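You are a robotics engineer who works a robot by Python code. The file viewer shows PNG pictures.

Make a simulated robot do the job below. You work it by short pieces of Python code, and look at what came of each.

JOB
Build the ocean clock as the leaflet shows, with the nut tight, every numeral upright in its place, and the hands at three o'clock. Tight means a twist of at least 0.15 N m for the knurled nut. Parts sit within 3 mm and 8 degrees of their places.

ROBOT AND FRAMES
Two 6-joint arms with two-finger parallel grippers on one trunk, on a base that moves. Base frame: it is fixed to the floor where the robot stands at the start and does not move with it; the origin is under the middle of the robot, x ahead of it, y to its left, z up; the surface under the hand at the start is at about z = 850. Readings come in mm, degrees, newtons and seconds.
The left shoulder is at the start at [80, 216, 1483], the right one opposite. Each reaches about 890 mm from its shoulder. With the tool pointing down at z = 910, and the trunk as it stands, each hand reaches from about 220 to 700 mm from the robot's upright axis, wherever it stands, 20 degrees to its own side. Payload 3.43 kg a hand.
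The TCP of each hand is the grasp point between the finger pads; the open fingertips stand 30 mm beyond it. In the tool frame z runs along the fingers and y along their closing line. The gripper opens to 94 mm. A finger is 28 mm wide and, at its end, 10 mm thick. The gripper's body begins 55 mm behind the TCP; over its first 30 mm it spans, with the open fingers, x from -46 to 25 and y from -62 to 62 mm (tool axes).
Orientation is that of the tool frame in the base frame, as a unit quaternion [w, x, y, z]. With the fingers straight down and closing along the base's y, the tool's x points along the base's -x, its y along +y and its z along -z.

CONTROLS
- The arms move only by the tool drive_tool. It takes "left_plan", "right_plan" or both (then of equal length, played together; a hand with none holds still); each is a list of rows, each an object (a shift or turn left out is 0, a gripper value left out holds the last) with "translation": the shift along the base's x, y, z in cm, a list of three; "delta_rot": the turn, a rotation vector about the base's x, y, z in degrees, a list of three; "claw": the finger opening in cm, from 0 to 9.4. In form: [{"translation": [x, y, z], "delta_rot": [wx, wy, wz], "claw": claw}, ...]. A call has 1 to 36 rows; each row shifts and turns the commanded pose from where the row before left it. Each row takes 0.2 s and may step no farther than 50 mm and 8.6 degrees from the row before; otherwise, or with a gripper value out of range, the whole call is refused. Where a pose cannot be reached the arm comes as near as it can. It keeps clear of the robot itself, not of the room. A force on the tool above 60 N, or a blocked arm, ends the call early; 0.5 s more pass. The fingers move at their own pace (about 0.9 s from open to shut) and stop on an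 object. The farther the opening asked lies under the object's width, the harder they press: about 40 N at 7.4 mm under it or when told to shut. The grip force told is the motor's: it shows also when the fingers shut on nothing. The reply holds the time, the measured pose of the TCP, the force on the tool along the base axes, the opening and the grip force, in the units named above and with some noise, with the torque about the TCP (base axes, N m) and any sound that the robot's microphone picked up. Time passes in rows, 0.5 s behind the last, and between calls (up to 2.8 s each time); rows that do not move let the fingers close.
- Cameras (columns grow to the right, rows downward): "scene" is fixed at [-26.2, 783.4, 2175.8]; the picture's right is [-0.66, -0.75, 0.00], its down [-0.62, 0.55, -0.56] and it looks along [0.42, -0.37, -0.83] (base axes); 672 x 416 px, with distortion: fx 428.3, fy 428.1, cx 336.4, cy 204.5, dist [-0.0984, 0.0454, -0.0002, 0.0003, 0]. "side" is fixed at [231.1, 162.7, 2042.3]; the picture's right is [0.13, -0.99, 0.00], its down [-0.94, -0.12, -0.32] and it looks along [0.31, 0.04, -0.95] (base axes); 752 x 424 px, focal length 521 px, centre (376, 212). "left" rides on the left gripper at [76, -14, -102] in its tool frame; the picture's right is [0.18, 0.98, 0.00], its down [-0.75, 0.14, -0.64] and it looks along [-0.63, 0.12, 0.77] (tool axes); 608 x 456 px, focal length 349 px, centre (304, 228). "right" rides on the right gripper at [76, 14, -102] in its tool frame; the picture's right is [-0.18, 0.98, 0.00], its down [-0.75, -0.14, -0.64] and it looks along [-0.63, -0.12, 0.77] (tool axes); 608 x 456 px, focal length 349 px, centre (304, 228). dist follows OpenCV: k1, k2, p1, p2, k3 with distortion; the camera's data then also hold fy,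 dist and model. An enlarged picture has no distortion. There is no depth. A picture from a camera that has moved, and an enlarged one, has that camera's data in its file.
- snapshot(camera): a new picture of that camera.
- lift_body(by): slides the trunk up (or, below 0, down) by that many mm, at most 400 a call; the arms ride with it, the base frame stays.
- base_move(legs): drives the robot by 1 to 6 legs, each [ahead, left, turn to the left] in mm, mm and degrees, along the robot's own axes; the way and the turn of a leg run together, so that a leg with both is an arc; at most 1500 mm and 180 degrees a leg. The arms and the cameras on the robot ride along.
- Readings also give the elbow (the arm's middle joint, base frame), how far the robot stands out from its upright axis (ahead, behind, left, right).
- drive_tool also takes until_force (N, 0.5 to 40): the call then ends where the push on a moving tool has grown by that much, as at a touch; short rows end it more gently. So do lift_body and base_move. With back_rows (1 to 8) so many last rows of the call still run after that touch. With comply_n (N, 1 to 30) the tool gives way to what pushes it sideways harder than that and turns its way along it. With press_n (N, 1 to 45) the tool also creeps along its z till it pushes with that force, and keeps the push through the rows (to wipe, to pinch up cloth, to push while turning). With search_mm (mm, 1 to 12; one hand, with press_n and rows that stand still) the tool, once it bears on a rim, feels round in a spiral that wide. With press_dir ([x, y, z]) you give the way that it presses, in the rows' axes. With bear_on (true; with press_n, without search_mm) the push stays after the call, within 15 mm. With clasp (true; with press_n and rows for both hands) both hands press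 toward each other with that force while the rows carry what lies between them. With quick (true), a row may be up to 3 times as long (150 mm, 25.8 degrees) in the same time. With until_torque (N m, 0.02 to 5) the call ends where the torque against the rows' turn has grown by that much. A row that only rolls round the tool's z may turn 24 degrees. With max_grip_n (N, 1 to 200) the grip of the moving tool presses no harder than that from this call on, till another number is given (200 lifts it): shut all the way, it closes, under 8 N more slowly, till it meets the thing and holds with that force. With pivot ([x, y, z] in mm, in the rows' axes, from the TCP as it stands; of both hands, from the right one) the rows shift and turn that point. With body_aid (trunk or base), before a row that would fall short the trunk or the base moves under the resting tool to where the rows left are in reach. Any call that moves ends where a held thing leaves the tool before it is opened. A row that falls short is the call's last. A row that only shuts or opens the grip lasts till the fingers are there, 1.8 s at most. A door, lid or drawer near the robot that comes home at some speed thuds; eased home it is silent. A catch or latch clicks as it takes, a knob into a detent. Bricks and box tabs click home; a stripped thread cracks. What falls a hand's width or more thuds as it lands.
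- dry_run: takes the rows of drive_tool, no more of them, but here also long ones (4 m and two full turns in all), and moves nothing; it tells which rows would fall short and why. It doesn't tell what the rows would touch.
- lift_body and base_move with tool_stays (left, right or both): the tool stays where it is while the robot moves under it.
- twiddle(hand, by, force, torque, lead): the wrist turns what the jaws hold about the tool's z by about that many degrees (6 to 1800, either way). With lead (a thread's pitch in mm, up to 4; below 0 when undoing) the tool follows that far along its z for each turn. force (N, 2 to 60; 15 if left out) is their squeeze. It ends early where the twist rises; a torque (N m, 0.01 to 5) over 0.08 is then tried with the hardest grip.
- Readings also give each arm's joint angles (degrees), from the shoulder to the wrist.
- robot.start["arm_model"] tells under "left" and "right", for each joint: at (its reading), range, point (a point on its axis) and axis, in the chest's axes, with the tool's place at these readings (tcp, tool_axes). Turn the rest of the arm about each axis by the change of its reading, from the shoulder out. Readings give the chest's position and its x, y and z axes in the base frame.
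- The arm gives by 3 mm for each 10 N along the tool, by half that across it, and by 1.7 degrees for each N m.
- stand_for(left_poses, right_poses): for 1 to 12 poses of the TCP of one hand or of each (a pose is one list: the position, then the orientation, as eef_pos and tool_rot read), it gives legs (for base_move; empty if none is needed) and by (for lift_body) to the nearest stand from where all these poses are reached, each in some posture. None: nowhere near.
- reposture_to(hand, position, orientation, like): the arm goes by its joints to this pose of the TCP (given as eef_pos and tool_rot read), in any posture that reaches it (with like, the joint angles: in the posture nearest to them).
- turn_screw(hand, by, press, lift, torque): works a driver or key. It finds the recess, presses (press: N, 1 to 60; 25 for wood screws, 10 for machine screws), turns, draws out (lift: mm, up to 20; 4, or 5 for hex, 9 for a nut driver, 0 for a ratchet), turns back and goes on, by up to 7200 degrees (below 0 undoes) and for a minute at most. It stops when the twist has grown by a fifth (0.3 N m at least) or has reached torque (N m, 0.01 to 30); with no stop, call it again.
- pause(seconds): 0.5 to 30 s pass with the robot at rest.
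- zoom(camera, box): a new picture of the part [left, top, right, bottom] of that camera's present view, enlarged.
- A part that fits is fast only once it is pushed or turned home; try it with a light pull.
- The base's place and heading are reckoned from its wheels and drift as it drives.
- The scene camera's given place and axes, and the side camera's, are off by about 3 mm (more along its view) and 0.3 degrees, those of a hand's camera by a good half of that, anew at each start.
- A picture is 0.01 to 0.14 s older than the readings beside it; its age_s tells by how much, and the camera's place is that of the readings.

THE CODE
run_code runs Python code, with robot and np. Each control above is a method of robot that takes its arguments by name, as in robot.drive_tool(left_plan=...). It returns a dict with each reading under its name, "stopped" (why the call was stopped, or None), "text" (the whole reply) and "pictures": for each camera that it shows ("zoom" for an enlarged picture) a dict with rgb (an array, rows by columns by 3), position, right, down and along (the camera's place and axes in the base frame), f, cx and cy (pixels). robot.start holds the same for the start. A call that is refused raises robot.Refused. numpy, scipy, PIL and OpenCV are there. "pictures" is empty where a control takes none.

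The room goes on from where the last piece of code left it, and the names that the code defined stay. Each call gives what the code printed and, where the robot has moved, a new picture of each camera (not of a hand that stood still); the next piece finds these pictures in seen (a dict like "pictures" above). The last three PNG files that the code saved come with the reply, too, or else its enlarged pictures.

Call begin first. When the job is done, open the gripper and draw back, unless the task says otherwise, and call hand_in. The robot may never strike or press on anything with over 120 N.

Request:
begin()

```text
The code runs in /workdir/runs/start0.
time: 0.0
left_eef_pos: [549.3, 317.3, 999.6]
left_tool_rot: [0.0, 0.0, 1.0, 0.0]
left_force: [-0.2, -0.2, -1.0]
left_moment: [0.02, 0.0, 0.01]
left_gripper_width: 94.0
left_finger_force: 0.1
left_joint angles: [12.2, 20.9, 0.0, 84.3, 0.0, -105.2, -12.2]
left_elbow: [239.6, 249.1, 1158.2]
right_eef_pos: [630.2, -183.5, 1104.0]
right_tool_rot: [0.0, 0.001, 1.0, 0.0]
right_force: [-0.2, -0.3, -0.2]
right_moment: [0.02, 0.0, 0.02]
right_gripper_width: 94.0
right_finger_force: 0.1
right_joint angles: [-3.4, 36.5, 0.0, 77.5, 0.0, -114.0, 3.4]
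right_elbow: [323.4, -202.4, 1213.6]
trunk travel left (down, up): [-814.0, 26.0]
robot x, y, heading: [0.5, -0.8, -0.2]
stands out: [676.0, 332.0, 379.0, 304.0]
chest position: [1.2, 1.0, 1482.1]
chest axes: [[1.0, 0.0, -0.0003], [0.0, 1.0, 0.0], [0.0003, 0.0, 1.0]]
at 0 s; pictures: scene, right, left, side
```

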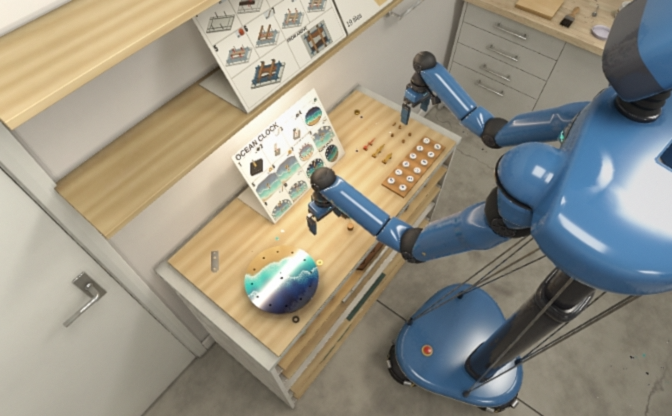

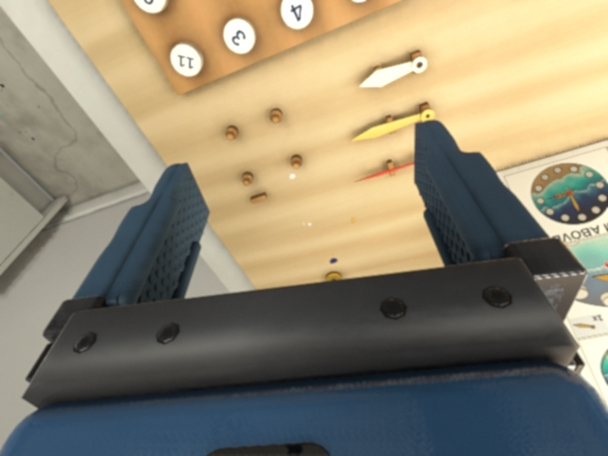

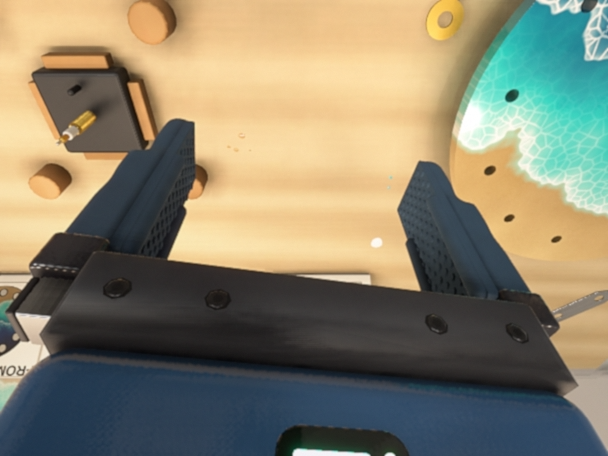

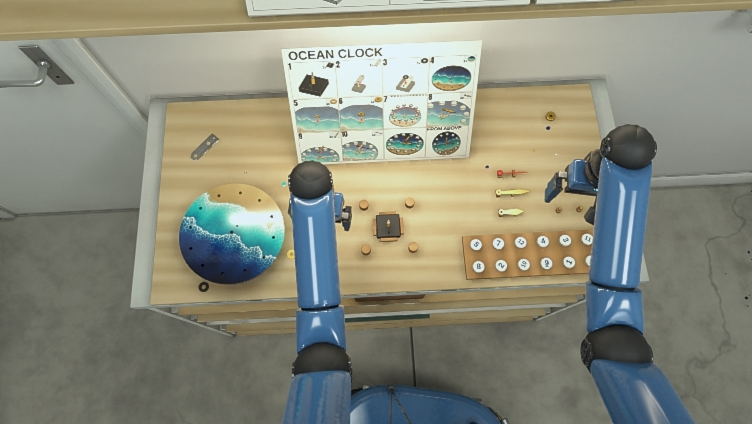

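```python
print(robot.start.keys())
print(robot.start['text'] if 'text' in robot.start else '')
import cv2
from PIL import Image
r=robot.zoom(camera='side', box=[275,35,490,170])
print(r.keys())
for k,v in r['pictures'].items(): print(k,{a:(b if a!='rgb' else b.shape) for a,b in v.items()})
```

```text
dict_keys(['stopped', 'text', 'time', 'left_eef_pos', 'left_tool_rot', 'left_force', 'left_moment', 'left_gripper_width', 'left_finger_force', 'left_joint angles', 'left_elbow', 'right_eef_pos', 'right_tool_rot', 'right_force', 'right_moment', 'right_gripper_width', 'right_finger_force', 'right_joint angles', 'right_elbow', 'trunk travel left (down, up)', 'robot x, y, heading', 'stands out', 'chest position', 'chest axes', 'pictures', 'arm_model'])
time: 0.0
left_eef_pos: [549.3, 317.3, 999.6]
left_tool_rot: [0.0, 0.0, 1.0, 0.0]
left_force: [-0.2, -0.2, -1.0]
left_moment: [0.02, 0.0, 0.01]
left_gripper_width: 94.0
left_finger_force: 0.1
left_joint angles: [12.2, 20.9, 0.0, 84.3, 0.0, -105.2, -12.2]
left_elbow: [239.6, 249.1, 1158.2]
right_eef_pos: [630.2, -183.5, 1104.0]
right_tool_rot: [0.0, 0.001, 1.0, 0.0]
right_force: [-0.2, -0.3, -0.2]
right_moment: [0.02, 0.0, 0.02]
right_gripper_width: 94.0
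right_finger_force: 0.1
right_joint angles: [-3.4, 36.5, 0.0, 77.5, 0.0, -114.0, 3.4]
right_elbow: [323.4, -202.4, 1213.6]
trunk travel left (down, up): [-814.0, 26.0]
robot x, y, heading: [0.5, -0.8, -0.2]
stands out: [676.0, 332.0, 379.0, 304.0]
chest position: [1.2, 1.0, 1482.1]
chest axes: [[1.0, 0.0, -0.0003], [0.0, 1.0, 0.0], [0.0003, 0.0, 1.0]]
dict_keys(['stopped', 'text', '3.14 times; it has an f, cx and cy of its own', 'pictures'])
zoom {'position': array([ 231.1,  162.7, 2042.3]), 'right': array([ 0.1303, -0.9915,  0.    ]), 'down': array([-0.9403, -0.1236, -0.3171]), 'along': array([ 0.3144,  0.0413, -0.9484]), 'f': 1636.1, 'cx': 355.6, 'cy': 555.9, 'age_s': 0.118, 'rgb': (424, 752, 3)}
at 0 s; pictures: 002_zoom.png
```

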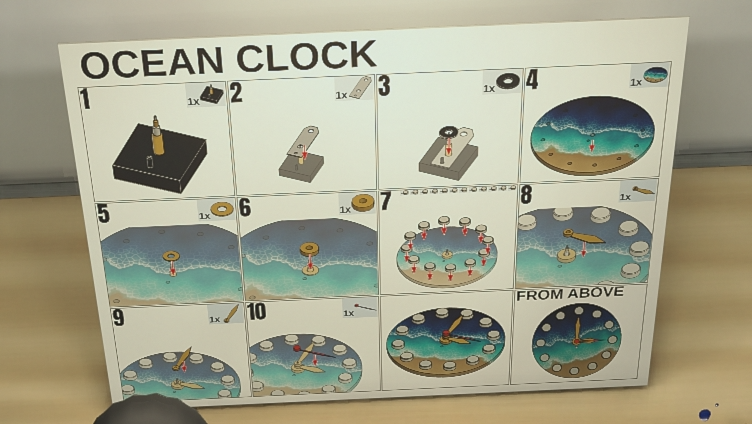

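```python
def Z(cam,box,name=None):
    r=robot.zoom(camera=cam, box=box)
    p=r['pictures']['zoom']
    if name: Image.fromarray(p['rgb']).save(name)
    return p
a=Z('side',[285,55,390,105],'a.png')
a=Z('side',[380,50,485,105],'b.png')
a=Z('side',[290,95,395,165],'c.png')
```

```text
at 0 s; pictures: a.png, b.png, c.png
```

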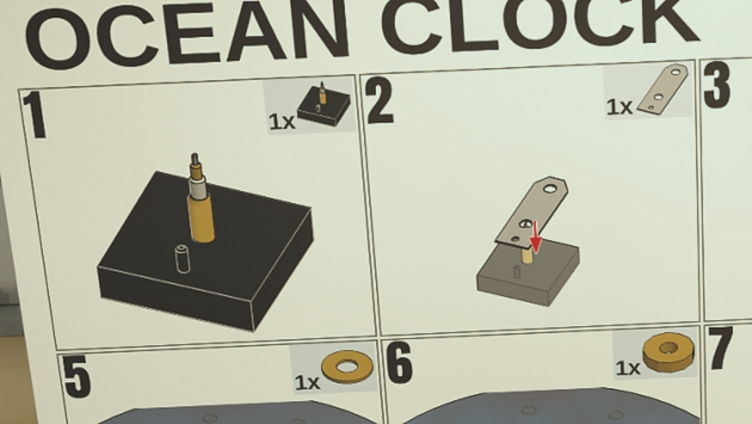

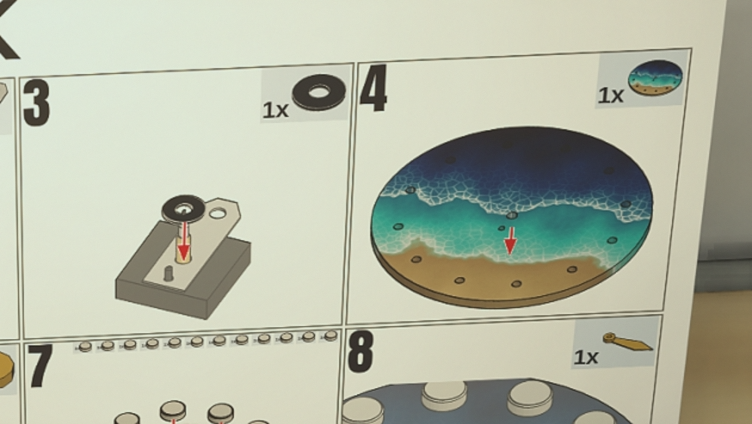

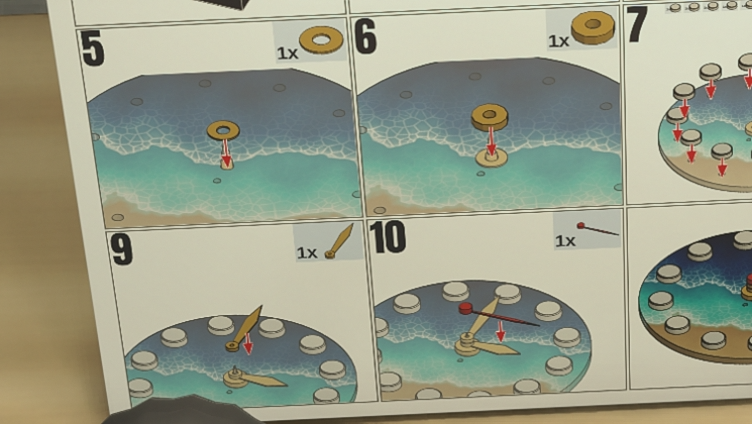

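```python
a=Z('side',[380,90,480,160],'a.png')
a=Z('side',[160,120,330,300],'b.png')
a=Z('side',[440,100,620,290],'c.png')
```

```text
at 0 s; pictures: a.png, b.png, c.png
```

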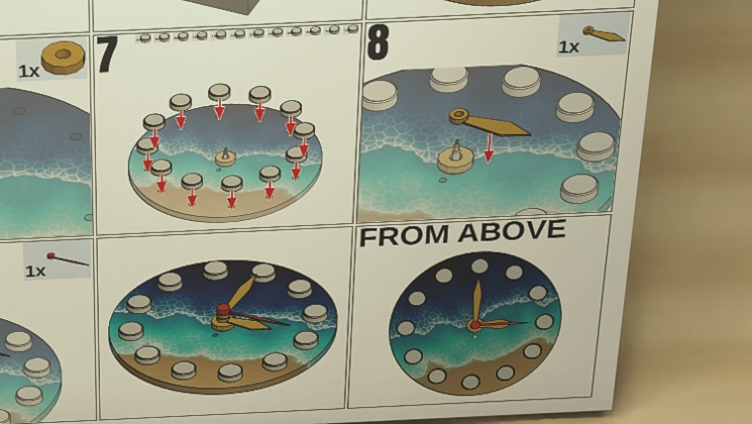

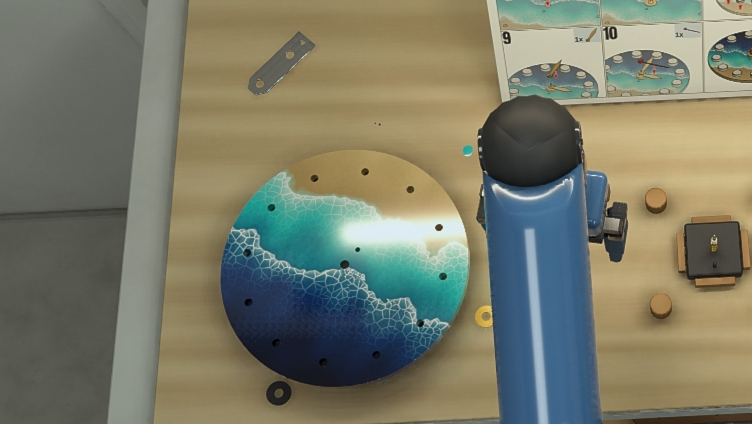

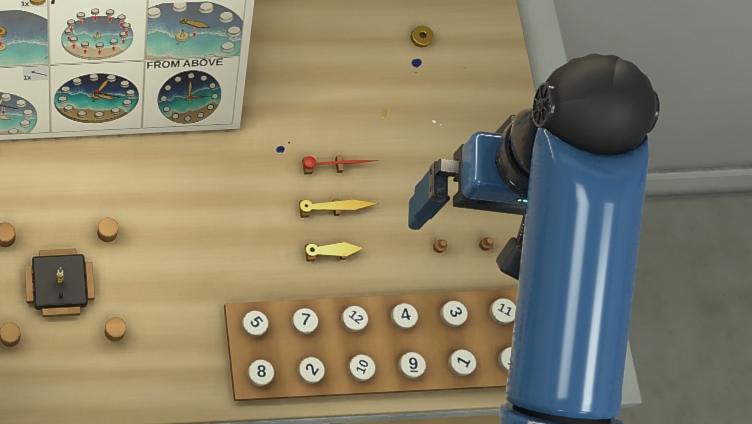

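```python
a=Z('side',[350,190,430,262],'a.png')
a=Z('side',[380,120,480,160],'b.png')
a=Z('side',[485,160,550,225],'c.png')
print(robot.start['arm_model'])
```

```text
{'left': {'at': [12.18, 20.92, 0.0, 84.31, 0.0, -105.22, -12.18], 'range': [[-107.0, 107.0], [-66.0, 124.0], [0.0, 0.0], [2.0, 147.0], [-164.0, 164.0], [-115.0, 115.0], [-172.0, 172.0]], 'point': [[79.5, 215.6, 102.1], [79.6, 215.6, 0.2], [117.6, 223.8, -101.3], [240.0, 250.2, -325.0], [345.3, 272.9, -334.0], [549.0, 316.9, -277.2], [549.0, 316.9, -347.2]], 'axis': [[-0.0003, 0.0, 1.0], [0.211, -0.9775, 0.0], [0.0, 0.0, 0.0], [0.211, -0.9775, 0.0], [-0.9431, -0.2036, -0.263], [0.211, -0.9775, 0.0], [-0.0004, -0.0001, 1.0]], 'slides': [False, False, False, False, False, False, False], 'tcp': [549.0, 316.9, -482.2], 'tool_axes': [[-1.0, -0.0001, -0.0004], [-0.0001, 1.0, 0.0001], [0.0004, 0.0001, -1.0]]}, 'right': {'at': [-3.41, 36.51, 0.0, 77.49, 0.0, -114.0, 3.41], 'range': [[-107.0, 107.0], [-66.0, 124.0], [0.0, 0.0], [2.0, 147.0], [-164.0, 164.0], [-115.0, 115.0], [-172.0, 172.0]], 'point': [[79.5, -215.7, 102.1], [79.6, -215.7, 0.2], [144.2, -211.8, -87.1], [324.6, -201.1, -269.0], [432.3, -194.6, -261.4], [629.2, -182.9, -173.5], [629.2, -182.9, -243.5]], 'axis': [[0.0003, 0.0, -1.0], [0.0595, -0.9982, 0.0], [0.0, 0.0, 0.0], [0.0595, -0.9982, 0.0], [0.9118, 0.0544, 0.407], [0.0595, -0.9982, 0.0], [0.0002, 0.0, -1.0]], 'slides': [False, False, False, False, False, False, False], 'tcp': [629.2, -182.9, -378.5], 'tool_axes': [[-1.0, 0.0, -0.0002], [0.0, 1.0, 0.0], [0.0002, 0.0, -1.0]]}}
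at 0 s; pictures: a.png, b.png, c.png
```

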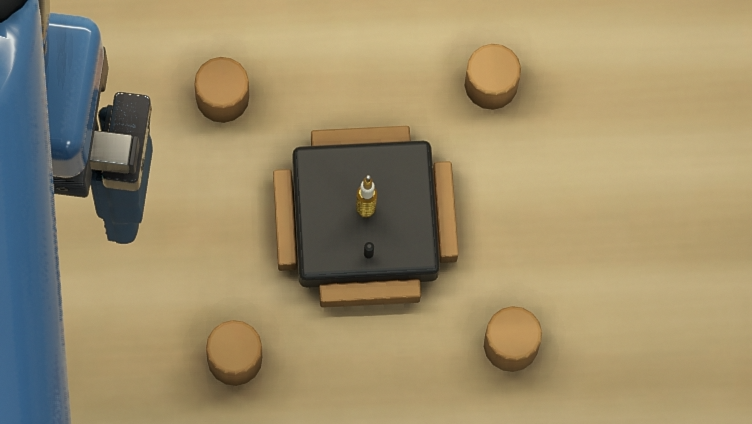

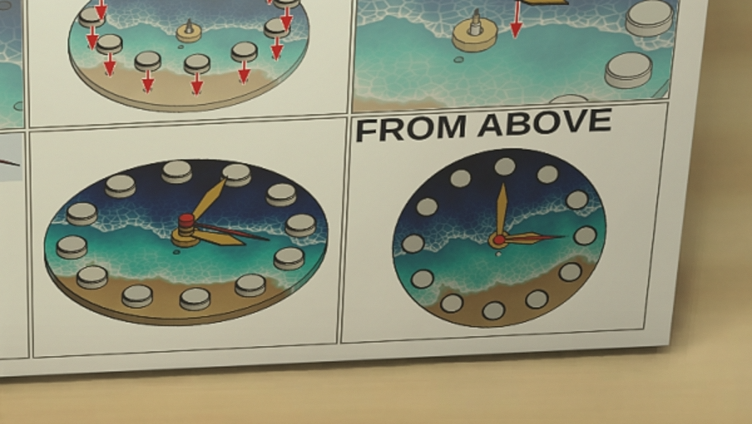

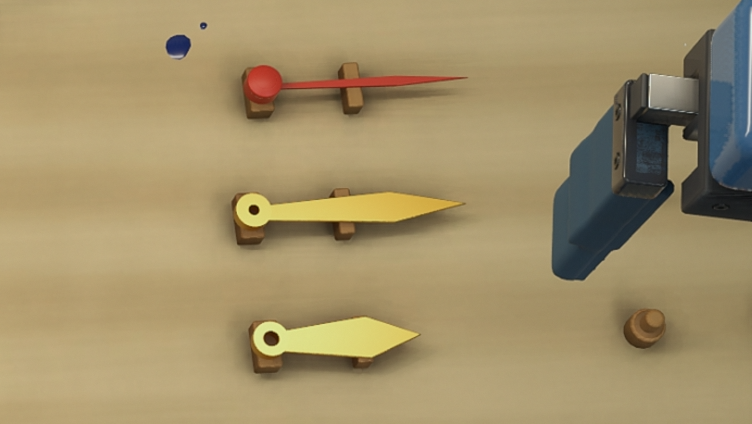

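```python
from scipy.spatial.transform import Rotation as Rot
np.set_printoptions(precision=2,suppress=True,linewidth=150)
def ray(p,u,v):
    d=np.array(p['along'])+np.array(p['right'])*(u-p['cx'])/p['f']+np.array(p['down'])*(v-p['cy'])/p.get('fy',p['f'])
    return d/np.linalg.norm(d)
def onz(p,u,v,z):
    d=ray(p,u,v); o=np.array(p['position']); return o+d*(z-o[2])/d[2]
def proj(p,X):
    d=np.array(X,float)-np.array(p['position']); a=d@np.array(p['along'])
    return np.stack([p['cx']+p['f']*(d@np.array(p['right']))/a, p['cy']+p.get('fy',p['f'])*(d@np.array(p['down']))/a],-1)
def tri(obs):
    A=np.zeros((3,3));b=np.zeros(3)
    for p,u,v in obs:
        d=ray(p,u,v);M=np.eye(3)-np.outer(d,d);A+=M;b+=M@np.array(p['position'])
    X=np.linalg.solve(A,b)
    return X,[float(np.linalg.norm(np.cross(X-np.array(p['position']),ray(p,u,v)))) for p,u,v in obs]
S=robot.start['pictures']['side']
print({k:v for k,v in S.items() if k!='rgb'})
for n,(u,v) in dict(mov=(388,226),hanger=(205,147),dial=(232,233),rub=(204,287),wash=(291,254),nut=(550,116),sec=(500,174),minu=(499,193),hour=(502,212),n5=(476,244),n8=(478,266),n11=(588,239),post1=(364,205),post2=(409,203),post3=(366,250),post4=(413,248),leafL=(299,165),leafR=(469,158),edgeFL=(153,303),edgeFR=(630,283),edgeBL=(168,103)).items():
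    print(n,onz(S,u,v,850))
L=robot.start['pictures']['left'];R_=robot.start['pictures']['right']
print({k:v for k,v in L.items() if k!='rgb'})
print(tri([(L,58,142),(a if False else S,388.3,220.3)]))
print(onz(L,445,19,850),onz(L,376,242,850))
```

```text
{'position': array([ 231.1,  162.7, 2042.3]), 'right': array([ 0.13, -0.99,  0.  ]), 'down': array([-0.94, -0.12, -0.32]), 'along': array([ 0.31,  0.04, -0.95]), 'f': 520.9, 'cx': 376.0, 'cy': 212.0, 'age_s': 0.118}
mov [595.09 181.56 850.  ]
hanger [741.38 664.12 850.  ]
dial [529.39 547.75 850.  ]
rub [394.21 583.57 850.  ]
wash [497.14 399.12 850.  ]
nut [ 942.79 -195.17  850.  ]
sec [764.6  -76.61 850.  ]
minu [714.04 -76.97 850.  ]
hour [665.98 -86.89 850.  ]
n5 [578.06 -30.26 850.  ]
n8 [525.67 -38.59 850.  ]
n11 [ 624.92 -292.84  850.  ]
post1 [640.3 245.8 850. ]
post2 [659.63 138.2  850.  ]
post3 [529.69 225.68 850.  ]
post4 [548.95 116.41 850.  ]
leafL [723.66 420.68 850.  ]
leafR [797.79   2.64 850.  ]
edgeFL [343.17 690.29 850.  ]
edgeFR [ 531.42 -389.21  850.  ]
edgeBL [851.73 788.66 850.  ]
{'position': array([ 472.7,  302.6, 1101.5]), 'right': array([-0.18,  0.98,  0.  ]), 'down': array([0.75, 0.14, 0.64]), 'along': array([ 0.63,  0.12, -0.77]), 'f': 348.6, 'cx': 304.0, 'cy': 228.0, 'age_s': 0.109}
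(array([587.79, 181.38, 917.24]), [0.2554124720812447, 0.25541247208122525])
[495.75 397.07 850.  ] [684.68 414.13 850.  ]
at 0 s; pictures: none, as the robot has not moved
```

```python
ST={'r':robot.start}
def upd(r):
    if 'left_eef_pos' in r or 'right_eef_pos' in r:
        d=dict(ST['r']); d.update(r); ST['r']=d
    return r
def q2R(q): return Rot.from_quat([q[1],q[2],q[3],q[0]])
def R2q(R): q=R.as_quat(); return [float(q[3]),float(q[0]),float(q[1]),float(q[2])]
def pos(h): return np.array(ST['r'][h+'_eef_pos'],float)
def rot(h): return q2R(ST['r'][h+'_tool_rot'])
R0=q2R([0,0,1,0])
def Rz(a): return Rot.from_euler('z',a,degrees=True)
def down(yaw): return Rz(yaw)*R0
def yawof(R):
    y=R.apply([0,1,0]); return np.degrees(np.arctan2(-y[0],y[1]))
def show(h,r=None):
    r=r or ST['r']
    R=q2R(r[h+'_tool_rot'])
    print(h,'t',r['time'],'pos',r[h+'_eef_pos'],'yaw %.2f'%yawof(R),'z',np.round(R.apply([0,0,1]),3).tolist(),'F',r[h+'_force'],'M',r[h+'_moment'],'w',r[h+'_gripper_width'],'ff',r[h+'_finger_force'],'J',r[h+'_joint angles'],'stop',r['stopped'])
def rows_for(dp,dR,claw=None,step=30,astep=7,n=None):
    rv=dR.as_rotvec(degrees=True) if dR is not None else np.zeros(3)
    n=n or max(1,int(np.ceil(max(np.linalg.norm(dp)/step,np.linalg.norm(rv)/astep))))
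    rows=[{'translation':(np.array(dp)/n/10).tolist(),'delta_rot':(rv/n).tolist()} for i in range(n)]
    if claw is not None:
        for x in rows: x['claw']=claw/10
    return rows
def drive(h,rows,**k):
    r=upd(robot.drive_tool(**{h+'_plan':rows},**k)); return r
r=drive('left',rows_for([0,0,60],None))
print(r['text']); print(r['pictures'].keys())
r=upd(robot.pause(seconds=0.5));print(r['text'])
r=upd(robot.pause(seconds=0.5));show('left')
r=upd(robot.pause(seconds=0.5));show('left')
r=upd(robot.pause(seconds=0.5));show('left')
```

```text
time: 0.8
left_eef_pos: [550.1, 315.9, 1060.0]
left_tool_rot: [0.001, 0.0, 1.0, 0.0]
left_force: [0.3, -0.3, 0.3]
left_moment: [0.0, 0.0, -0.02]
left_gripper_width: 94.0
left_finger_force: 0.1
left_joint angles: [12.2, 23.3, 0.0, 91.7, 0.0, -114.9, -12.2]
left_elbow: [252.9, 252.0, 1163.0]
right_eef_pos: [630.4, -183.7, 1103.6]
right_tool_rot: [0.0, 0.001, 1.0, 0.0]
right_force: [1.4, -0.1, -0.4]
right_moment: [0.01, 0.01, 0.0]
right_gripper_width: 94.0
right_finger_force: 0.1
right_joint angles: [-3.4, 36.6, 0.0, 77.3, 0.0, -113.9, 3.4]
right_elbow: [327.1, -197.1, 1211.3]
left joints allow a turn about the tool's z of: [160.0, -180.0]
trunk travel left (down, up): [-814.0, 26.0]
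robot x, y, heading: [0.5, -0.8, -0.2]
stands out: [676.0, 332.0, 379.0, 304.0]
chest position: [1.0, 0.8, 1482.1]
chest axes: [[1.0, 0.0, -0.0002], [0.0, 1.0, 0.0001], [0.0002, -0.0001, 1.0]]
dict_keys([])
time: 1.4
left_eef_pos: [550.4, 318.5, 1059.0]
left_tool_rot: [0.0, 0.0, 1.0, 0.0]
left_force: [0.5, 0.1, -0.9]
left_mean force: [0.01, 0.03, 0.01]
left_moment: [0.01, 0.0, 0.0]
left_gripper_width: 94.0
left_finger_force: 0.1
left_joint angles: [12.2, 23.3, 0.0, 91.6, 0.0, -114.9, -12.2]
left_elbow: [252.9, 252.0, 1163.0]
right_eef_pos: [630.5, -183.5, 1103.7]
right_tool_rot: [0.0, 0.001, 1.0, 0.0]
right_force: [0.5, 1.1, 0.4]
right_mean force: [0.17, -0.02, -0.12]
right_moment: [0.01, 0.02, 0.01]
right_gripper_width: 94.0
right_finger_force: 0.1
right_joint angles: [-3.4, 36.6, 0.0, 77.3, 0.0, -113.9, 3.4]
right_elbow: [327.1, -197.1, 1211.3]
trunk travel left (down, up): [-814.0, 26.0]
robot x, y, heading: [0.5, -0.8, -0.2]
stands out: [676.0, 332.0, 379.0, 304.0]
chest position: [1.2, 1.0, 1482.1]
chest axes: [[1.0, 0.0, -0.0003], [0.0, 1.0, 0.0], [0.0003, 0.0, 1.0]]
left t 1.9 pos [550.5, 318.6, 1058.9] yaw -0.00 z [0.0, 0.0, -1.0] F [-0.1, -0.4, -0.5] M [0.0, 0.01, 0.0] w 94.0 ff 0.0 J [12.2, 23.3, 0.0, 91.6, 0.0, -114.9, -12.2] stop None
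left t 2.4 pos [550.4, 318.5, 1058.9] yaw -0.00 z [0.0, 0.0, -1.0] F [-0.2, 0.0, 0.0] M [0.0, -0.01, -0.01] w 94.0 ff 0.1 J [12.2, 23.3, 0.0, 91.6, 0.0, -114.9, -12.2] stop None
left t 2.9 pos [550.4, 318.5, 1058.9] yaw -0.00 z [0.0, 0.0, -1.0] F [0.1, 0.1, 0.2] M [-0.01, -0.01, -0.03] w 94.0 ff 0.1 J [12.2, 23.3, 0.0, 91.6, 0.0, -114.9, -12.2] stop None
at 3 s; pictures: scene, left, side
```

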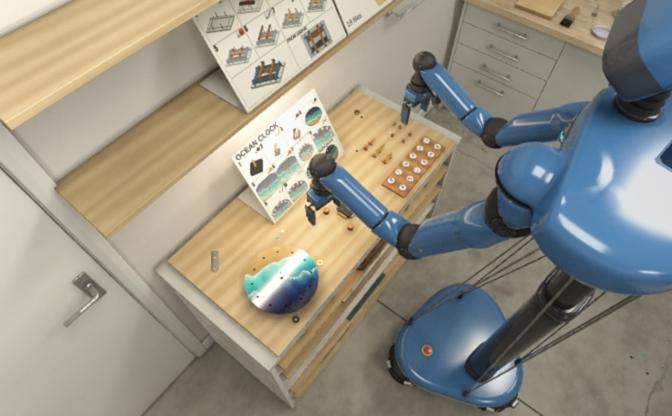

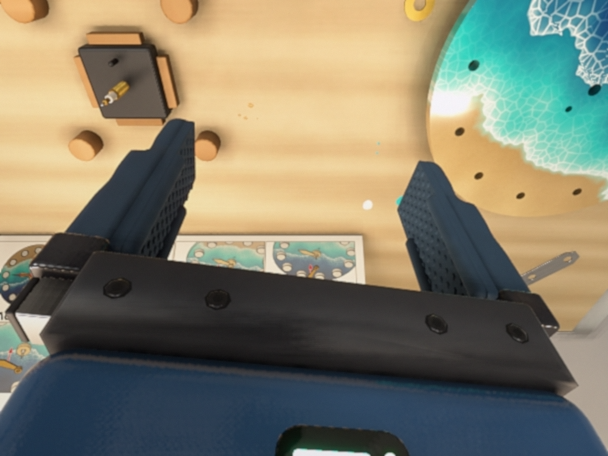

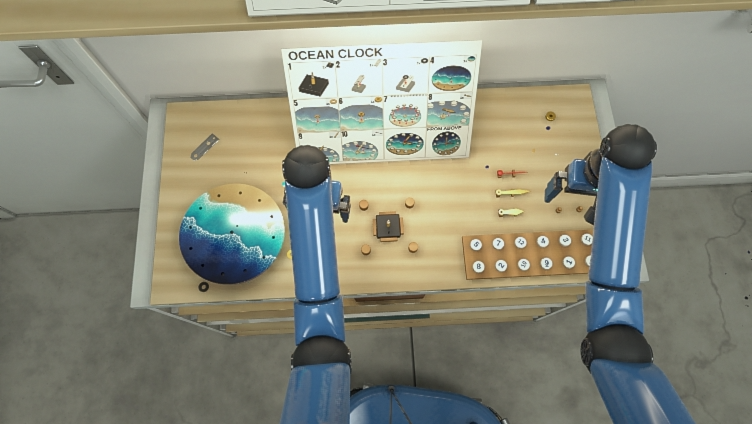

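```python
a=Z('scene',[230,225,340,335],'a.png')
b=Z('scene',[340,95,460,205],'b.png')
c=Z('scene',[160,200,260,300],'c.png')
print({k:v for k,v in a.items() if k!='rgb'})
```

```text
{'position': array([ -26.2,  783.4, 2175.8]), 'right': array([-0.66, -0.75,  0.  ]), 'down': array([-0.62,  0.55, -0.56]), 'along': array([ 0.42, -0.37, -0.83]), 'f': 1590.4, 'cx': 529.7, 'cy': -76.2, 'age_s': 0.106}
at 3 s; pictures: a.png, b.png, c.png
```

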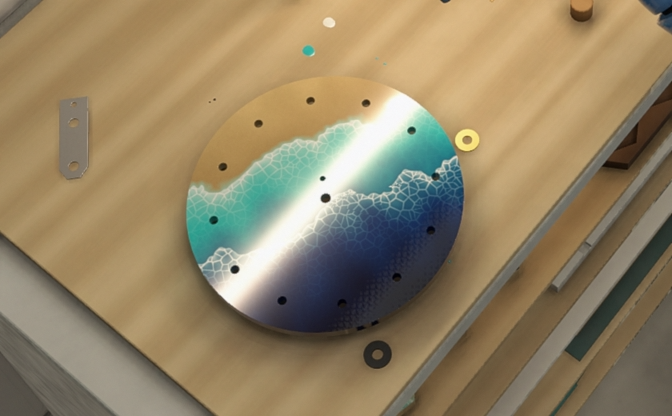

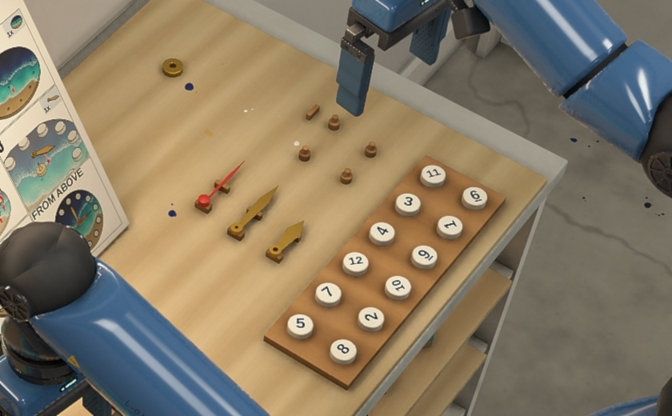

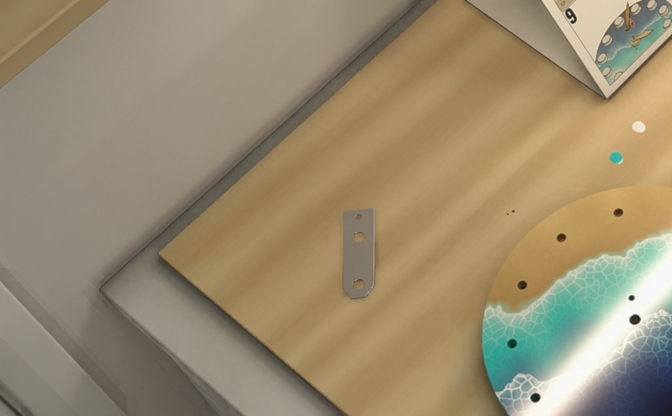

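```python
sd=Z('side',[160,120,330,300])
L2=seen['left']
print('dial centre',tri([(a,325.5,198),(sd,345,264.5),(L2,594,90)]))
print('dial pin',tri([(a,322.3,178.5),(sd,357.5,249.5),(L2,568.5,109)]))
print('rubber',tri([(a,377.5,354.5),(sd,278.5,393)]))
print('washer',tri([(a,467,139.5),(sd,486,316),(L,445,19)]))
print('hanger hole',tri([(a,73.5,122.5),(sd,290,55)]),tri([(a,73.5,166),(sd,259.5,83)]),tri([(a,73.5,102.5),(sd,302.5,43)]))
print('white drop',tri([(L,376.5,242.5),(L2,368,205),(a,329,22)]))
print('rim',[np.linalg.norm(onz(sd,u,v,877)[:2]-onz(sd,345,264.5,877)[:2]) for u,v in [(220,275),(469,258),(358,150)]])
AM=robot.start['arm_model']
def fk_chest(h,q):
    m=AM[h]; R=np.eye(3); t=np.zeros(3); pts=[]
    for i in range(7):
        p=np.array(m['point'][i]); pts.append(R@p+t)
        if i==2: continue
        Ri=Rot.from_rotvec(np.array(m['axis'][i])/np.linalg.norm(m['axis'][i])*np.radians(q[i]-m['at'][i])).as_matrix()
        t=t+R@(p-Ri@p); R=R@Ri
    return R@np.array(m['tcp'])+t, R@np.array(m['tool_axes']).T, np.array(pts)
from scipy.optimize import least_squares
def ik(h,P,Rt,base=(0,0,0),cz=1482.1,q0=None,tries=1):
    Rb=Rz(base[2]).as_matrix(); o=np.array([base[0],base[1],cz])
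    Pc=Rb.T@(np.array(P)-o); Rc=Rb.T@Rt.as_matrix()
    idx=[0,1,3,4,5,6]; rg=np.array(AM[h]['range'])[idx]
    def full(x): q=np.zeros(7); q[idx]=x; return q
    def f(x):
        p,R,_=fk_chest(h,full(x)); return np.r_[p-Pc,200*Rot.from_matrix(R@Rc.T).as_rotvec()]
    out=[]
    for k in range(tries):
        x0=np.array(q0 if q0 is not None else AM[h]['at'])[idx] if k==0 else np.random.uniform(rg[:,0],rg[:,1])
        x0=np.clip(x0,rg[:,0]+1e-3,rg[:,1]-1e-3)
        s=least_squares(f,x0,bounds=(rg[:,0],rg[:,1]))
        out.append((np.linalg.norm(s.fun),full(s.x)))
    if tries==1: return out[0]
    res=[]
    for e,q in sorted(out,key=lambda x:x[0]):
        if e<1 and all(np.abs(q-q2).max()>2 for _,q2 in res): res.append((e,q))
    return res or [min(out,key=lambda x:x[0])]
print(ik('left',pos('left'),rot('left')))
print(ik('left',[741,664,880],down(0),cz=1300))
```

```text
dial centre (array([521.39, 532.65, 898.06]), [2.9936495099685643, 2.3908256298874577, 1.0965424859551818])
dial pin (array([537.82, 523.63, 898.14]), [3.070753529055497, 2.387719787510054, 1.2891018090427273])
rubber (array([394.18, 579.77, 865.86]), [2.003610817465622, 2.003610817465586])
washer (array([495.8 , 393.73, 864.46]), [3.565743957679079, 2.195122699684573, 2.357843001247078])
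hanger hole (array([749.15, 653.08, 864.37]), [2.8714235871031772, 2.871423587103148]) (array([712.4 , 676.95, 864.58]), [2.1840107100546047, 2.184010710054656]) (array([763.9 , 642.11, 867.74]), [3.5999864962502577, 3.5999864962505996])
white drop (array([682.25, 412.08, 856.89]), [2.1998650972262555, 1.3691310927601301, 3.4530460108070655])
rim [np.float64(122.73707486484281), np.float64(122.3786517649983), np.float64(121.56996942669343)]
(np.float64(2.0497437042055232e-13), array([  12.33,   23.42,    0.  ,   91.31,    0.  , -114.75,  -12.34]))
(np.float64(105.9278713478604), array([ 34.14,  66.93,   0.  ,  12.49,  -0.  , -60.13, -34.14]))
at 3 s; pictures: 021_zoom.png
```

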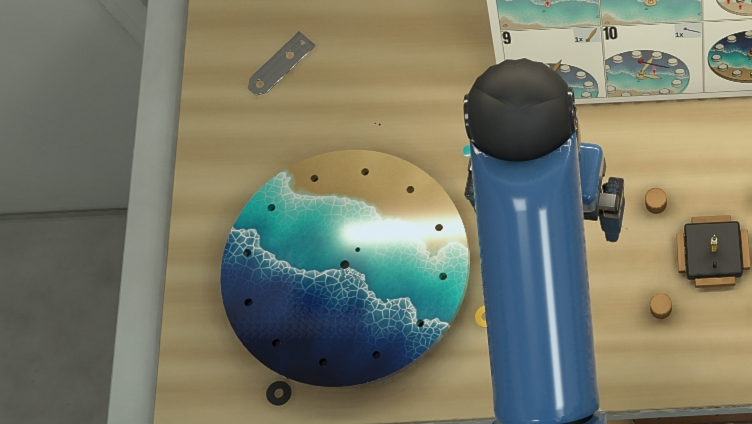

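```python
a=Z('scene',[270,220,560,416],'a.png')
b=Z('side',[200,270,560,424],'b.png')
c=Z('scene',[30,0,400,230],'c.png')
print([onz(S,u,v,z) for u,v,z in [(400,386,200),(400,386,300),(355,400,250),(497,415,250)]])
```

```text
[array([242.12,  82.9 , 200.  ]), array([241.52,  87.23, 300.  ]), array([180.14, 224.53, 250.  ]), array([ 194.69, -233.86,  250.  ])]
at 3 s; pictures: a.png, b.png, c.png
```

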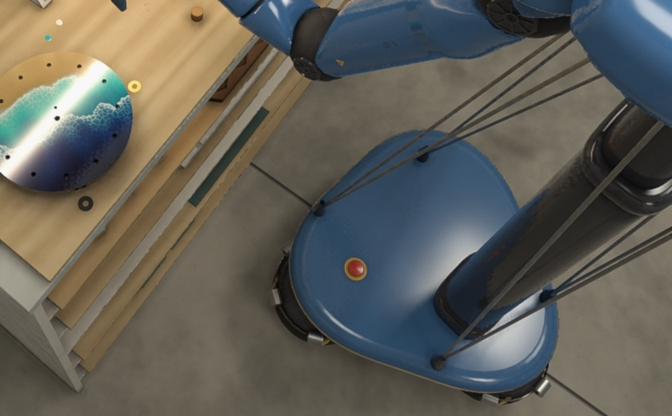

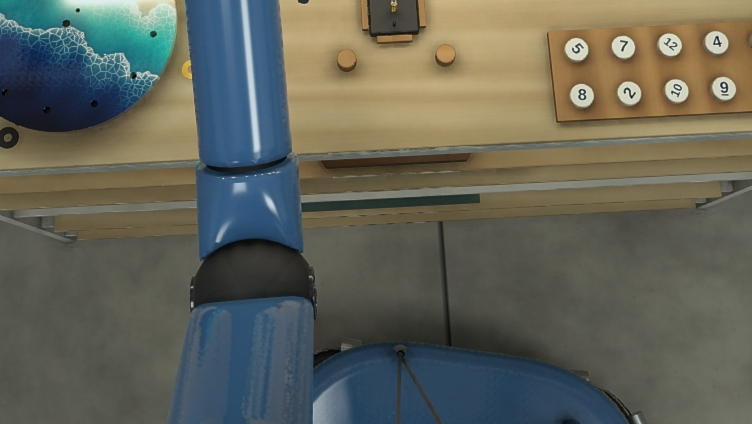

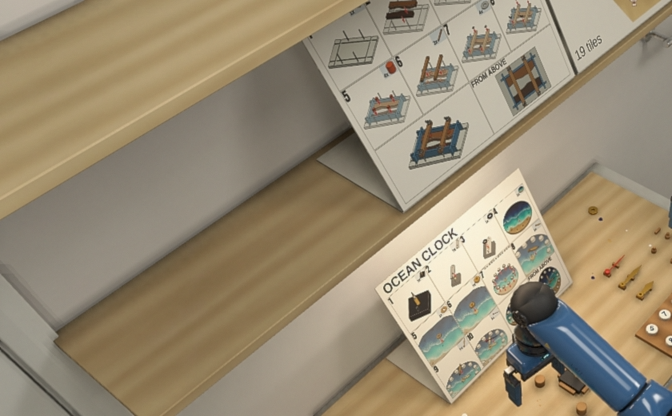

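```python
print('shelf',tri([(c,403,211),(S,247,16)]))
print('leaflet TL',tri([(c,377,289),(S,281.5,49)]),'TR',tri([(c,520,168),(S,482,40)]),'BL',tri([(c,450,402),(S,299,166)]))
print('floor edge',onz(b,75,241,0),onz(b,700,209,0), onz(b,75,241,60))
def wait(s=0.5):
    return upd(robot.pause(seconds=s))
def move(h,P=None,R=None,claw=None,step=25,astep=6,fix=1,tol=0.35,ease=True,verbose=True,**k):
    """straight move from the measured pose, eased; then up to `fix` corrections"""
    P=pos(h) if P is None else np.array(P,float); R=rot(h) if R is None else R
    dp=P-pos(h); dR=R*rot(h).inv(); rv=dR.as_rotvec(degrees=True)
    n=max(1,int(np.ceil(max(np.linalg.norm(dp)/step,np.linalg.norm(rv)/astep))))
    if ease and n>1:
        w=np.ones(n+2); w[0]=w[-1]=0.33; w[1]=min(w[1],0.75); w[-2]=min(w[-2],0.75); w/=w.sum()
    else: w=np.ones(n)/n
    rows=[{'translation':(dp*x/10).tolist(),'delta_rot':(rv*x).tolist()} for x in w]
    if claw is not None:
        for x in rows: x['claw']=claw/10
    while rows:
        r=drive(h,rows[:36],**k); rows=rows[36:]
        if r['stopped']: 
            print('STOPPED',r['stopped']); show(h); return r
    r=wait(0.5)
    for i in range(fix):
        dp=P-pos(h); dR=R*rot(h).inv()
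        if np.linalg.norm(dp)>12 or dR.magnitude()>0.08:
            print('FAR OFF',dp,np.degrees(dR.magnitude())); break
        if np.linalg.norm(dp)<tol and np.degrees(dR.magnitude())<0.15: break
        r=drive(h,rows_for(dp,dR,n=1)); r=wait(0.5)
    if verbose: show(h)
    return r
def dry(h,P,R):
    dp=np.array(P)-pos(h); rv=(R*rot(h).inv()).as_rotvec(degrees=True)
    r=robot.dry_run(**{h+'_plan':[{'translation':(dp/10).tolist(),'delta_rot':rv.tolist()}]}); print(r['text']); return r
def snap(cam,name=None):
    r=robot.snapshot(camera=cam); p=r['pictures'][cam]
    if name: Image.fromarray(p['rgb']).save(name)
    return p
def Ry(a): return Rot.from_euler('y',a,degrees=True)
def Rx(a): return Rot.from_euler('x',a,degrees=True)
Rt=Rz(30)*Ry(-35)*R0
print(Rt.apply([0,0,1]))
dry('left',[370,420,960],Rt)
```

```text
shelf (array([ 724.02,  420.27, 1405.98]), [3.9075682544675305, 3.907568254467374])
leaflet TL (array([ 862.27,  442.85, 1128.57]), [1.4222375968302525, 1.4222375968298062]) TR (array([ 935.77,   34.2 , 1133.84]), [2.639375814280416, 2.6393758142803816]) BL (array([716.95, 417.15, 873.67]), [5.488209200906903, 5.488209200906868])
floor edge [340.48 717.91   0.  ] [ 547.77 -415.84    0.  ] [337.27 701.6   60.  ]
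[ 0.5   0.29 -0.82]
left hand would fall short: row 1 (row 1: the arm would meet the robot's body; short by 19.0 mm and 4.0 degrees; the last pose is in reach with the trunk moved by -150.0 mm; with body_aid the robot looks for a place from which the rows are in reach)
at 3 s; pictures: scene, side
```

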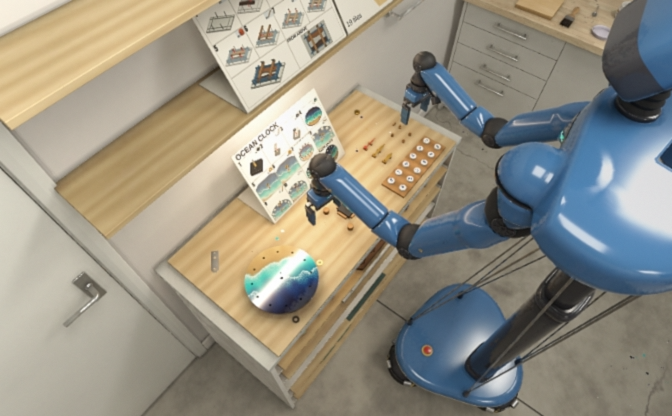

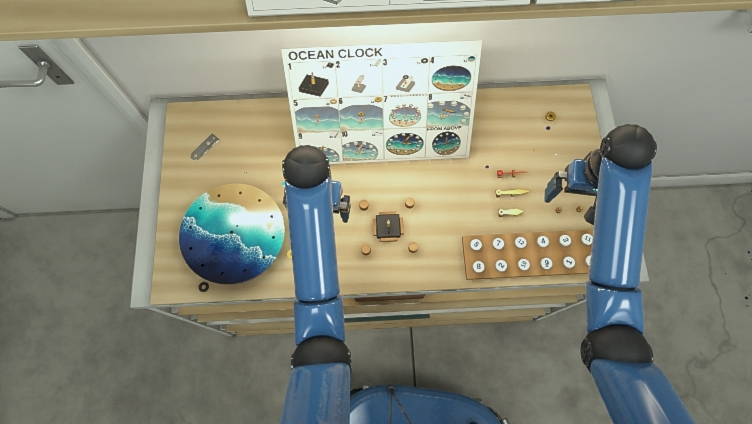

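```python
def shot(h,box=None):
    p=robot.snapshot(camera=h)['pictures'][h] if box is None else robot.zoom(camera=h,box=box)['pictures']['zoom']
    p=dict(p); p['tp']=pos(h); p['tR']=rot(h); p['hand']=h
    return p
CAL=[]
C0=np.array([521,533,0.])
move('left',[500,480,1020],down(0))
for yaw,z,off in [(0,1010,25),(40,970,10),(80,1010,25),(120,975,10),(-40,970,10),(-80,1010,25),(-120,975,10)]:
    if yaw==-40: move('left',[510,530,1000],down(0),verbose=False,fix=0)
    P=C0+np.array([0,0,z])-Rz(yaw).apply([off,0,0])
    move('left',P,down(yaw),fix=0); wait(0.6)
    CAL.append(shot('left'))
Image.fromarray(np.vstack([np.hstack([p['rgb'] for p in CAL[:3]]),np.hstack([p['rgb'] for p in CAL[3:6]])])).save('a.png')
for p in CAL:
    Ri=p['tR'].inv()
    print(Ri.apply(p['position']-p['tp']),np.round(Ri.apply(p['right']),4).tolist(),np.round(Ri.apply(p['along']),4).tolist(),p['f'])
```

```text
left t 6.7 pos [500.5, 481.0, 1019.5] yaw -0.00 z [0.0, 0.0, -1.0] F [0.2, -0.2, -0.6] M [-0.02, 0.0, -0.01] w 94.0 ff 0.1 J [32.2, 24.0, 0.0, 83.1, 0.0, -107.1, -32.2] stop None
left t 8.5 pos [495.0, 530.3, 1008.4] yaw -0.00 z [0.0, 0.0, -1.0] F [-0.3, 0.0, -0.4] M [0.0, 0.03, 0.02] w 94.0 ff 0.0 J [37.3, 28.1, 0.0, 74.7, 0.0, -102.8, -37.3] stop None
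left t 11.9 pos [512.1, 528.5, 970.1] yaw 39.99 z [-0.005, 0.002, -1.0] F [-0.4, 0.5, 0.2] M [-0.01, 0.0, -0.02] w 94.0 ff 0.1 J [35.8, 30.3, 0.0, 64.0, -0.2, -94.4, 4.1] stop None
left t 15.0 pos [517.3, 509.8, 1011.0] yaw 79.86 z [0.002, 0.001, -1.0] F [-0.9, -0.5, 0.2] M [0.01, -0.02, 0.02] w 94.0 ff 0.0 J [33.9, 28.9, 0.0, 73.7, 0.0, -102.4, 46.1] stop None
left t 18.4 pos [527.1, 523.9, 975.6] yaw 120.16 z [-0.006, -0.003, -1.0] F [-0.4, 0.1, -0.2] M [0.03, -0.03, 0.01] w 94.0 ff 0.2 J [34.6, 32.1, 0.0, 61.9, 0.0, -94.3, 85.6] stop None
left t 27.1 pos [513.4, 539.3, 969.3] yaw -39.99 z [0.001, 0.002, -1.0] F [-0.6, -0.7, 0.8] M [-0.03, 0.02, -0.02] w 94.0 ff 0.0 J [36.8, 31.4, 0.0, 62.1, 0.0, -93.3, -76.8] stop None
left t 30.5 pos [516.6, 558.2, 1011.8] yaw -79.86 z [0.001, 0.002, -1.0] F [-0.1, -0.1, 0.3] M [-0.02, 0.0, 0.0] w 94.0 ff 0.2 J [38.1, 34.2, 0.0, 64.6, 0.0, -98.7, -118.0] stop None
left t 33.6 pos [526.0, 541.8, 973.4] yaw -120.00 z [-0.005, -0.003, -1.0] F [-0.3, 0.7, -0.9] M [-0.01, 0.02, -0.01] w 94.0 ff 0.0 J [36.1, 34.3, 0.0, 58.0, -0.1, -92.5, -156.1] stop None
[  76.9  -13.6 -102.2] [0.1856, 0.9826, -0.0014] [-0.6297, 0.1201, 0.7676] 348.6
[  74.39  -14.06 -103.05] [0.1839, 0.983, 0.0023] [-0.6328, 0.1165, 0.7655] 348.6
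[  76.08  -14.77 -102.18] [0.1849, 0.9828, -0.001] [-0.632, 0.1197, 0.7656] 348.6
[  75.86  -14.27 -101.74] [0.1847, 0.9828, 0.0001] [-0.6307, 0.1184, 0.7671] 348.6
[  78.13  -14.89 -103.07] [0.1838, 0.983, 0.0013] [-0.6311, 0.1171, 0.7668] 348.6
[  76.55  -15.33 -100.73] [0.183, 0.9832, -0.0016] [-0.6312, 0.1185, 0.7665] 348.6
[  76.56  -14.57 -103.76] [0.1846, 0.9828, 0.0002] [-0.6293, 0.1179, 0.7682] 348.6
at 34 s; pictures: scene, left, side, a.png
```

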